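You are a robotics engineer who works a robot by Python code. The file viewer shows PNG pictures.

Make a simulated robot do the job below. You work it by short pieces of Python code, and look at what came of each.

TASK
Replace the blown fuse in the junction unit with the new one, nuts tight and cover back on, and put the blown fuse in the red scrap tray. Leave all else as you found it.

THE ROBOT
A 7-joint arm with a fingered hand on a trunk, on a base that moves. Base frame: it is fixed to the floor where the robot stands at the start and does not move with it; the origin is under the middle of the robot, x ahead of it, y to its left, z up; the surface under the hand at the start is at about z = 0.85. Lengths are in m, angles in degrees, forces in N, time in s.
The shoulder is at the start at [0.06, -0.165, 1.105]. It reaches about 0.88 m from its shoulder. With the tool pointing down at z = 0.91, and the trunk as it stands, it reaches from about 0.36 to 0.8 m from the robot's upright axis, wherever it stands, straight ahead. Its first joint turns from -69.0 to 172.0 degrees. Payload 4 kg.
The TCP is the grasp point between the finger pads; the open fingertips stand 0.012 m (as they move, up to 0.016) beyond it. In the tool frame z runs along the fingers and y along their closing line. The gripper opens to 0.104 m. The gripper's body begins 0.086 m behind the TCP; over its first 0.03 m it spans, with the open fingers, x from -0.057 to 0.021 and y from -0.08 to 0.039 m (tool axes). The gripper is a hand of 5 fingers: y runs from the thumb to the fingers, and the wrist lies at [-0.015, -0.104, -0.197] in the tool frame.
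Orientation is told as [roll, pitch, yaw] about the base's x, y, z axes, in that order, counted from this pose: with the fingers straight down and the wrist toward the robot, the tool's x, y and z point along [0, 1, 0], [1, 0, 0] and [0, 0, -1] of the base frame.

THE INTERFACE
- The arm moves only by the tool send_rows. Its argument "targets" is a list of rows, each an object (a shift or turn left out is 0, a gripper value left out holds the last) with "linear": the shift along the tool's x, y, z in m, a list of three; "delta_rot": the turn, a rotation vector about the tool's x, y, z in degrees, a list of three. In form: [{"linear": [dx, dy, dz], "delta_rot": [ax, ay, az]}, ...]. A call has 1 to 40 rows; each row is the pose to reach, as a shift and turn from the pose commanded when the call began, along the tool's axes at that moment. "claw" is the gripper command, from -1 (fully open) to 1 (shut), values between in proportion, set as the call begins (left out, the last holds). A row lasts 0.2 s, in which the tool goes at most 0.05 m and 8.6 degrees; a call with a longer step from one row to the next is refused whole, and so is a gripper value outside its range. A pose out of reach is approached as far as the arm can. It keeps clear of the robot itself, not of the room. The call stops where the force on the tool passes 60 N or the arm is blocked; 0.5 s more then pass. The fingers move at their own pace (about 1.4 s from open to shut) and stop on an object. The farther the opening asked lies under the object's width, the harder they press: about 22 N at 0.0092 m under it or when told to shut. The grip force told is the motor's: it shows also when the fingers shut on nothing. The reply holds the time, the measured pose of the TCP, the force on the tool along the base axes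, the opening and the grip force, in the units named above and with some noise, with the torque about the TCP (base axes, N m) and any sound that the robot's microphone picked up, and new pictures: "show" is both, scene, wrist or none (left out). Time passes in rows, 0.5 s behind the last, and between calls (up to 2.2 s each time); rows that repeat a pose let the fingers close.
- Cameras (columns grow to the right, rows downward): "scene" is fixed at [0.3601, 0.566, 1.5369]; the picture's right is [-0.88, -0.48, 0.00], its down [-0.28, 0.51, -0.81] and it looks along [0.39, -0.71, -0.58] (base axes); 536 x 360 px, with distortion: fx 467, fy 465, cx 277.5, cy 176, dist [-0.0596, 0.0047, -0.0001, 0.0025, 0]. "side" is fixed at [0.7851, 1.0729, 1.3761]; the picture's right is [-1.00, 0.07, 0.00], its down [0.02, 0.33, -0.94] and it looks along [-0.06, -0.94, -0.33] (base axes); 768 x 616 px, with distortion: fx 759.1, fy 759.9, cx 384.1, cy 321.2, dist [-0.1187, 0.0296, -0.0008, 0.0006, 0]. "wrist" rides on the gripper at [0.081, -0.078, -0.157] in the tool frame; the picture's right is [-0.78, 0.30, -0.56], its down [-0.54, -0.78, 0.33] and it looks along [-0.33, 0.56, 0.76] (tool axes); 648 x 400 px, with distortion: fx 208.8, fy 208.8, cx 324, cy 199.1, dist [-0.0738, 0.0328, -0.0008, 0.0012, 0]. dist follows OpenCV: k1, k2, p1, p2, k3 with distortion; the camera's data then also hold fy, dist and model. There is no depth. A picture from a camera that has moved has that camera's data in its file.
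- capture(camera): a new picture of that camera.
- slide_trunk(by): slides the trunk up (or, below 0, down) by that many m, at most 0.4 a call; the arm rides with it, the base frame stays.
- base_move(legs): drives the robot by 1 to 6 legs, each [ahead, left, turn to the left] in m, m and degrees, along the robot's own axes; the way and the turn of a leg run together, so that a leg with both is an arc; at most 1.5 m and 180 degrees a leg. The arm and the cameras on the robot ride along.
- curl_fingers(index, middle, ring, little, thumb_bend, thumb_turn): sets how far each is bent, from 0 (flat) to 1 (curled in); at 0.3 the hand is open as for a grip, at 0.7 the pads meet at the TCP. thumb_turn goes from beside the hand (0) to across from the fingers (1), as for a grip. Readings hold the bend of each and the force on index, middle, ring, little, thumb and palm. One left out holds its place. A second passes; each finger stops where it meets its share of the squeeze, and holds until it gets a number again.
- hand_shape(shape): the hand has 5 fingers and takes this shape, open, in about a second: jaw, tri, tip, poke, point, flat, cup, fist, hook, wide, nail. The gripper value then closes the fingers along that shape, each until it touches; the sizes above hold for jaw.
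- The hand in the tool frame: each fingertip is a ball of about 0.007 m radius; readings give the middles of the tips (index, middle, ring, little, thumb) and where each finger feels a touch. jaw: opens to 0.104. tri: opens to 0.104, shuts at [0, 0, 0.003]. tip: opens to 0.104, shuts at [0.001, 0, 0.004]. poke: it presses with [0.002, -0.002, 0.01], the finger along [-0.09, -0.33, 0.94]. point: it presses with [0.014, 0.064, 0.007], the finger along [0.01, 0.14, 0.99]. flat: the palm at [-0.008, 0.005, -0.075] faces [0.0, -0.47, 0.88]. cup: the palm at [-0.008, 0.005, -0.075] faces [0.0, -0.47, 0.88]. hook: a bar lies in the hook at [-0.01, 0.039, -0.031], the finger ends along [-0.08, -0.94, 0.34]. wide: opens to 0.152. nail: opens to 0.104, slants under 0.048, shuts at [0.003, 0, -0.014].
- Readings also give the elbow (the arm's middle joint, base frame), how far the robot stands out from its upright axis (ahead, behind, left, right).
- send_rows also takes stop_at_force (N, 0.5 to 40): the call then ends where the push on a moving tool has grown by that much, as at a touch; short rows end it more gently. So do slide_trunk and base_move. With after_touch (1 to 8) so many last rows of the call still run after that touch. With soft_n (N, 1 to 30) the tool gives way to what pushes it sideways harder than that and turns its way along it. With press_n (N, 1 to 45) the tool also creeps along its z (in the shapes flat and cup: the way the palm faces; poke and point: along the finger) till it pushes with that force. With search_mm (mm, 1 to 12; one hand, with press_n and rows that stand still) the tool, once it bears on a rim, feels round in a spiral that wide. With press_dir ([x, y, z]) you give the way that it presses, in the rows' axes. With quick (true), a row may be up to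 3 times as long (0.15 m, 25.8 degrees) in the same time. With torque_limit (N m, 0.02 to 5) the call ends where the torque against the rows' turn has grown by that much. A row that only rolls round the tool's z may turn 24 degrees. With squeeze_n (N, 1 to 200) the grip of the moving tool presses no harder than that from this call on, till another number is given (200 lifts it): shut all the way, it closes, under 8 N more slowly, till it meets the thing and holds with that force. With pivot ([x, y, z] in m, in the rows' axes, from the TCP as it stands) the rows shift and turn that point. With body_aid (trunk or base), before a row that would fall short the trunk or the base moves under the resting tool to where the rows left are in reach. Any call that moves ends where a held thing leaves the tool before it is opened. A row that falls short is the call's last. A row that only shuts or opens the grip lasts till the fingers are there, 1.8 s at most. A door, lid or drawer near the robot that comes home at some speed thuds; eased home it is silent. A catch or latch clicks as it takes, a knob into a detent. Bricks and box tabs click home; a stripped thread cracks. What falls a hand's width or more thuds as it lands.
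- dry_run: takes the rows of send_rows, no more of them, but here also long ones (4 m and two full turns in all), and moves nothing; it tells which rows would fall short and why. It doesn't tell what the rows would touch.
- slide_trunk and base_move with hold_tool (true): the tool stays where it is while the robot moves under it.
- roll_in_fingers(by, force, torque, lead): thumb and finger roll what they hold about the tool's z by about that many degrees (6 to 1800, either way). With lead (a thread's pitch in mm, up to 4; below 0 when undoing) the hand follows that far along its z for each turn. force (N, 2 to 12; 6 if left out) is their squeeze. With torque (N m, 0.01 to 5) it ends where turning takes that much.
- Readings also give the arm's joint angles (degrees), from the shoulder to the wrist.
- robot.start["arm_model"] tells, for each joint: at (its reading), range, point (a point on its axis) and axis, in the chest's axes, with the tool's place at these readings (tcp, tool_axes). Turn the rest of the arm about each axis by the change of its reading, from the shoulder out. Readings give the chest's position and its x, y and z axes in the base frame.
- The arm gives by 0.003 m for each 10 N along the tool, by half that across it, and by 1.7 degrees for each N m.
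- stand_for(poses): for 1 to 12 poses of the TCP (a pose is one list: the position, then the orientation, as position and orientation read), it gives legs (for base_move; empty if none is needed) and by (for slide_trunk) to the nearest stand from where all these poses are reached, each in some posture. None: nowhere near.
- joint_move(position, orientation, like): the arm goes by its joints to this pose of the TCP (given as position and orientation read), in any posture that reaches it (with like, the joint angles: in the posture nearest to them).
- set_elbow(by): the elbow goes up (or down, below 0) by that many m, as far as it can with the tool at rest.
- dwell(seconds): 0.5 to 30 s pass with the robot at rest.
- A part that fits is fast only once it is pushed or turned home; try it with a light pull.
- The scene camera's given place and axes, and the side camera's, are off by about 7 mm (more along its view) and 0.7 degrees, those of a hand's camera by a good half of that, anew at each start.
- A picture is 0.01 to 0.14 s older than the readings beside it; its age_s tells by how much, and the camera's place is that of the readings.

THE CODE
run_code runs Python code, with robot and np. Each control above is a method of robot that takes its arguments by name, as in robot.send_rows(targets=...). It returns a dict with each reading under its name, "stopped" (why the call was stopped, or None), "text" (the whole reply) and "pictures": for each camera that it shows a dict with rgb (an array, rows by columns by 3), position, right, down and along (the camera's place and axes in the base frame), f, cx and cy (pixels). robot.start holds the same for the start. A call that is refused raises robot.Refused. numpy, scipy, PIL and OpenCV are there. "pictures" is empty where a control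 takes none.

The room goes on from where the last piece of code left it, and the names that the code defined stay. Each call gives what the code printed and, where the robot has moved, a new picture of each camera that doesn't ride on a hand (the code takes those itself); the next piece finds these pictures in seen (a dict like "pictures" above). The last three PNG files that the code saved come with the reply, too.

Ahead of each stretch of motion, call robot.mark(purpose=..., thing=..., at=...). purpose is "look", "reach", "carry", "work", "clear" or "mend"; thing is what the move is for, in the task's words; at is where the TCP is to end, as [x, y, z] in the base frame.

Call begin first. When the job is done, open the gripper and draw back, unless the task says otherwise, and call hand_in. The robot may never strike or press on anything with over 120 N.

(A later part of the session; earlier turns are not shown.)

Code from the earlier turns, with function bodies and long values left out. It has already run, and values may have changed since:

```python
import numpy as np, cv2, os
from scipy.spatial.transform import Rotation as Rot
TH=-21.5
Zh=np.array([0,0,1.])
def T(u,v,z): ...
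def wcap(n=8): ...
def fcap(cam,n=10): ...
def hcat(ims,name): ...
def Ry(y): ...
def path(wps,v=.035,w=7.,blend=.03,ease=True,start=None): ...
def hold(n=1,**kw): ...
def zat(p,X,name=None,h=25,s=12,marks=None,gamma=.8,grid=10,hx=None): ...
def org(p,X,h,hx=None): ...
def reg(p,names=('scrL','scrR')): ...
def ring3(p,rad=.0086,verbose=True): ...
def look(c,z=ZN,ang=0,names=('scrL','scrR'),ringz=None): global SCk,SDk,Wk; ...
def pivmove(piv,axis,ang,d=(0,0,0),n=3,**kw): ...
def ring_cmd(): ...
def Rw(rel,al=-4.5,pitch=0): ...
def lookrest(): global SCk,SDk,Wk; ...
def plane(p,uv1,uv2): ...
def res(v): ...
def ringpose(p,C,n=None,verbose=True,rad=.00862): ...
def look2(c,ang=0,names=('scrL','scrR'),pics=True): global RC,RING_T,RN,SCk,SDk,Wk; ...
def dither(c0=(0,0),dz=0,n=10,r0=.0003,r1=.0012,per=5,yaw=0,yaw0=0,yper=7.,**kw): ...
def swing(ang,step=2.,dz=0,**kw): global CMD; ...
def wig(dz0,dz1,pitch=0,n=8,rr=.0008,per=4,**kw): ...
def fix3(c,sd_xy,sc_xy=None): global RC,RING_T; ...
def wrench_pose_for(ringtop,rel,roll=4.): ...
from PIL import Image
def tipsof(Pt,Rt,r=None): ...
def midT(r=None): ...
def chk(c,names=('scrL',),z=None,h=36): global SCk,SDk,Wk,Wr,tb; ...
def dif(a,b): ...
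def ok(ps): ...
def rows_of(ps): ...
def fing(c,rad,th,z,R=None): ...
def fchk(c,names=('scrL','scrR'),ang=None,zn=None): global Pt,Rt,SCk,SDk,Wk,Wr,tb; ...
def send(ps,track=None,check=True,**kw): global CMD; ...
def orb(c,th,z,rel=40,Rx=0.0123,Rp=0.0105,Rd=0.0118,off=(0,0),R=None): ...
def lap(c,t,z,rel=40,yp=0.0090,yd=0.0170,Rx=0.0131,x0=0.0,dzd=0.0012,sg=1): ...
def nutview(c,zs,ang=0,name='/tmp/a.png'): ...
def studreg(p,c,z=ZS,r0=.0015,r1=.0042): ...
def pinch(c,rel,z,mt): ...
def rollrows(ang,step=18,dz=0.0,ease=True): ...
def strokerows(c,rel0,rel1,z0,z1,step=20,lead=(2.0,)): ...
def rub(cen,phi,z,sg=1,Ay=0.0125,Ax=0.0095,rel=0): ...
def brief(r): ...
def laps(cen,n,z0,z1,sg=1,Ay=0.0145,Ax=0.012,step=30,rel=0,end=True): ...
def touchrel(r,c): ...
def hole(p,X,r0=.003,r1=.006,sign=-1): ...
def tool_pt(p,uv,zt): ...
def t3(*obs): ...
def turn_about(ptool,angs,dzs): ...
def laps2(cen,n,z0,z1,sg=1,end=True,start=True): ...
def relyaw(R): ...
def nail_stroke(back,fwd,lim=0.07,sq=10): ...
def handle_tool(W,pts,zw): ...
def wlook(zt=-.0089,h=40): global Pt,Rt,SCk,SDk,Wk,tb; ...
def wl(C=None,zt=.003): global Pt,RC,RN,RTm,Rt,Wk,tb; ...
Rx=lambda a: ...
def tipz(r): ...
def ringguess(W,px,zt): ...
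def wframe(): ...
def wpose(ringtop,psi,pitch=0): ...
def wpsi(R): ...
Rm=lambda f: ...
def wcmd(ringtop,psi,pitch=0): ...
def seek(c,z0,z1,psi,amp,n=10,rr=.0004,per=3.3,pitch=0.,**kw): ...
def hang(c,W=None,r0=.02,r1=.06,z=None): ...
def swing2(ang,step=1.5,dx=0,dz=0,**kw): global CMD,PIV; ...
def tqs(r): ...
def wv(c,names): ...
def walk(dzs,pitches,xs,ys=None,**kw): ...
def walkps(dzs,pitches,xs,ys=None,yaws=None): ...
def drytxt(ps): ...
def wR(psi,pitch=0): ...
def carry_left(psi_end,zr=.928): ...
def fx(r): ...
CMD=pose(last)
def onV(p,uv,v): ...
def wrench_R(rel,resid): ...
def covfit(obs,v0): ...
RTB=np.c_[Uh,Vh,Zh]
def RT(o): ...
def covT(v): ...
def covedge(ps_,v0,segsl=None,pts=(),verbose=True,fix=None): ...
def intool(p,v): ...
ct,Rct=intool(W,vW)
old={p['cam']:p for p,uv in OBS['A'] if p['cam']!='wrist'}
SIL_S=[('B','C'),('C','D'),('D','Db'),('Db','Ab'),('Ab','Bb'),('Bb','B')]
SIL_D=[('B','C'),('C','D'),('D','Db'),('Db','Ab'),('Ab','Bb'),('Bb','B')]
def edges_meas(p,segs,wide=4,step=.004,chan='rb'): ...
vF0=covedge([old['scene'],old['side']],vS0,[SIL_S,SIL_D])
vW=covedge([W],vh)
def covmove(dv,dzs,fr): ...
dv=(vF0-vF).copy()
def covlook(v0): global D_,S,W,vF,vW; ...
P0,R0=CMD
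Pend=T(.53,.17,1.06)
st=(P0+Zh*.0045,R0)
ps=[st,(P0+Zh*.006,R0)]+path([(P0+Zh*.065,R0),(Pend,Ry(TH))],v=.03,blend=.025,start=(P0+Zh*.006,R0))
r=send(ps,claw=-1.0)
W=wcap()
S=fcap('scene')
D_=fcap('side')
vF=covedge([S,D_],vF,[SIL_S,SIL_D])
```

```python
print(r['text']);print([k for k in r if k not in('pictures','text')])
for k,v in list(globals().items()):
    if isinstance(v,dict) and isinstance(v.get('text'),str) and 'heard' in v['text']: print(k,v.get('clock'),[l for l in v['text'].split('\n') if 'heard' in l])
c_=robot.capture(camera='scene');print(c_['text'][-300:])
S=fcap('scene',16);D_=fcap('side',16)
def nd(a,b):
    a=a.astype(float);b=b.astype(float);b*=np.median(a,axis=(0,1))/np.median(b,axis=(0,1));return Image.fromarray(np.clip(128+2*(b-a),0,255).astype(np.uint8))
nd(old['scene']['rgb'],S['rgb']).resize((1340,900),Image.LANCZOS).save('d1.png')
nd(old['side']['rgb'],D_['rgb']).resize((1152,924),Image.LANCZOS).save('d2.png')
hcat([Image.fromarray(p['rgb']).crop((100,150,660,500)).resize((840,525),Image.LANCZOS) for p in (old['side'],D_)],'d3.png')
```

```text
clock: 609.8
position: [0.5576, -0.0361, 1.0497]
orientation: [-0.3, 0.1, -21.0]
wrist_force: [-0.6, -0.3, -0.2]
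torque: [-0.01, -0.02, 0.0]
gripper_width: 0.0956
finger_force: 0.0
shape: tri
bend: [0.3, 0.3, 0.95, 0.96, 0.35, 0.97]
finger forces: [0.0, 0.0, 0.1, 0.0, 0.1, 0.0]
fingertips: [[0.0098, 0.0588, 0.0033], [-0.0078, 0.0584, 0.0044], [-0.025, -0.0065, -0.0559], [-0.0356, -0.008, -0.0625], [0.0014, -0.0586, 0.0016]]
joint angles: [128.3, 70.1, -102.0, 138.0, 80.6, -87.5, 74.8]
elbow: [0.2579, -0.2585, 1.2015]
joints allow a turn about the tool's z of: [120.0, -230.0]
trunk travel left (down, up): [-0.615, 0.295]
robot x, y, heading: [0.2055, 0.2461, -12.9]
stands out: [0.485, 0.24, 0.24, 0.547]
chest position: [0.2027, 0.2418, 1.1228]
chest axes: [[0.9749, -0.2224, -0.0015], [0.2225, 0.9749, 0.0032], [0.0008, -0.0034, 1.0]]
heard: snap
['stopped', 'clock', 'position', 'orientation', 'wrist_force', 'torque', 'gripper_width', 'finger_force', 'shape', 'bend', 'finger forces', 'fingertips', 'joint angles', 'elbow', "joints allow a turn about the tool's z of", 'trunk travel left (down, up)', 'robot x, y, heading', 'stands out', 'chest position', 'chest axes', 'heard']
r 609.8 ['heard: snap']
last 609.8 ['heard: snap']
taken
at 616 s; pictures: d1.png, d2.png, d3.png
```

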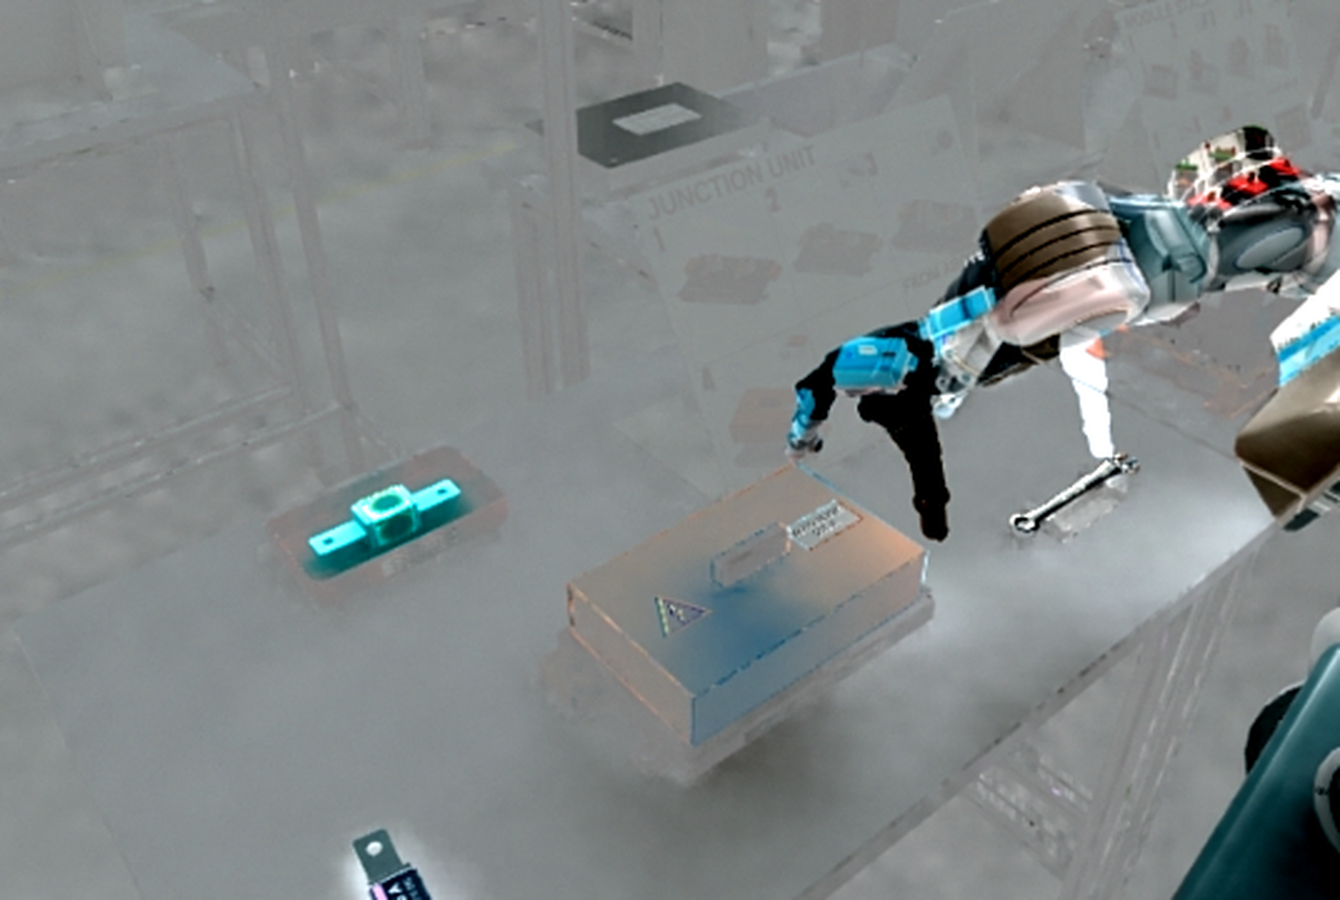

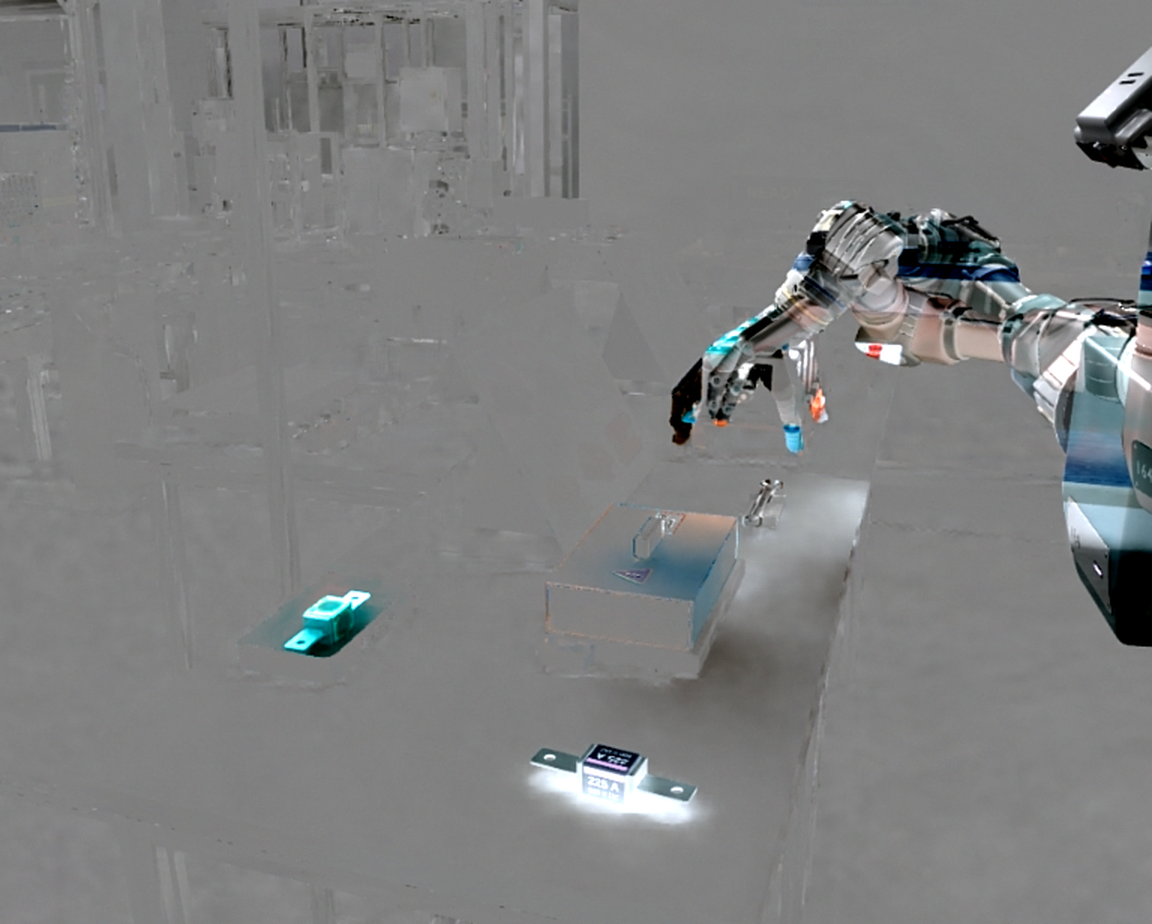

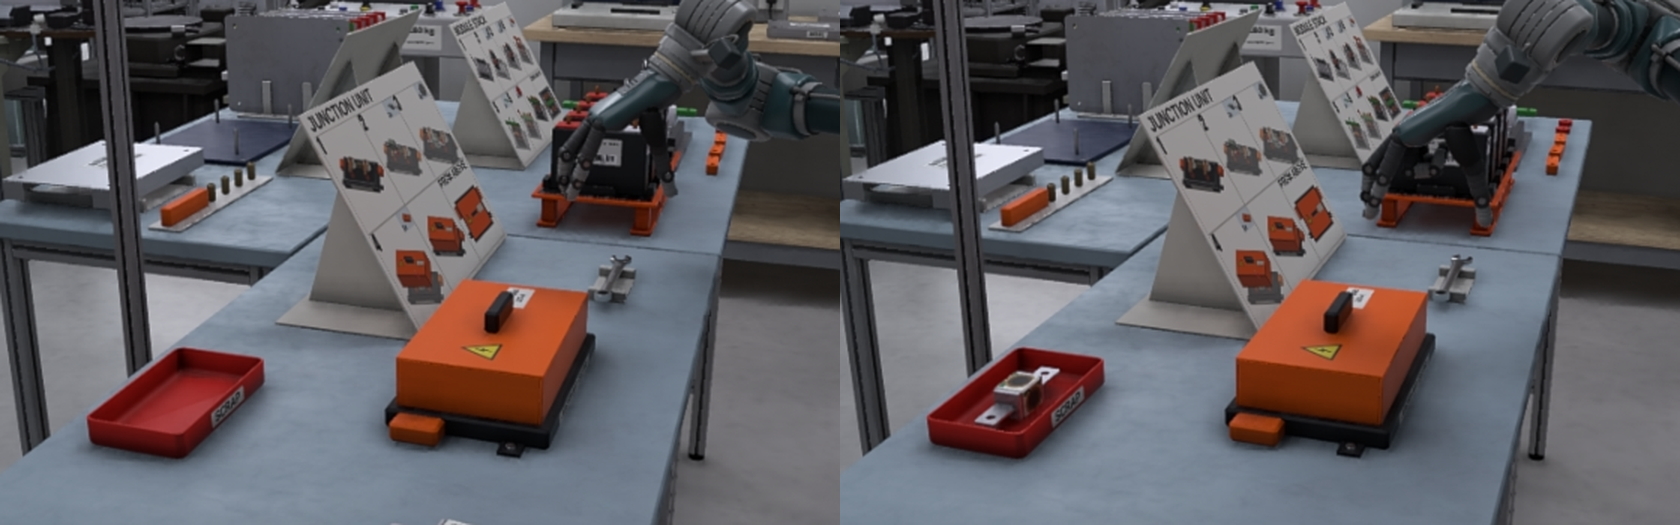

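Request:
hand_in()

```text
Handed in.
```

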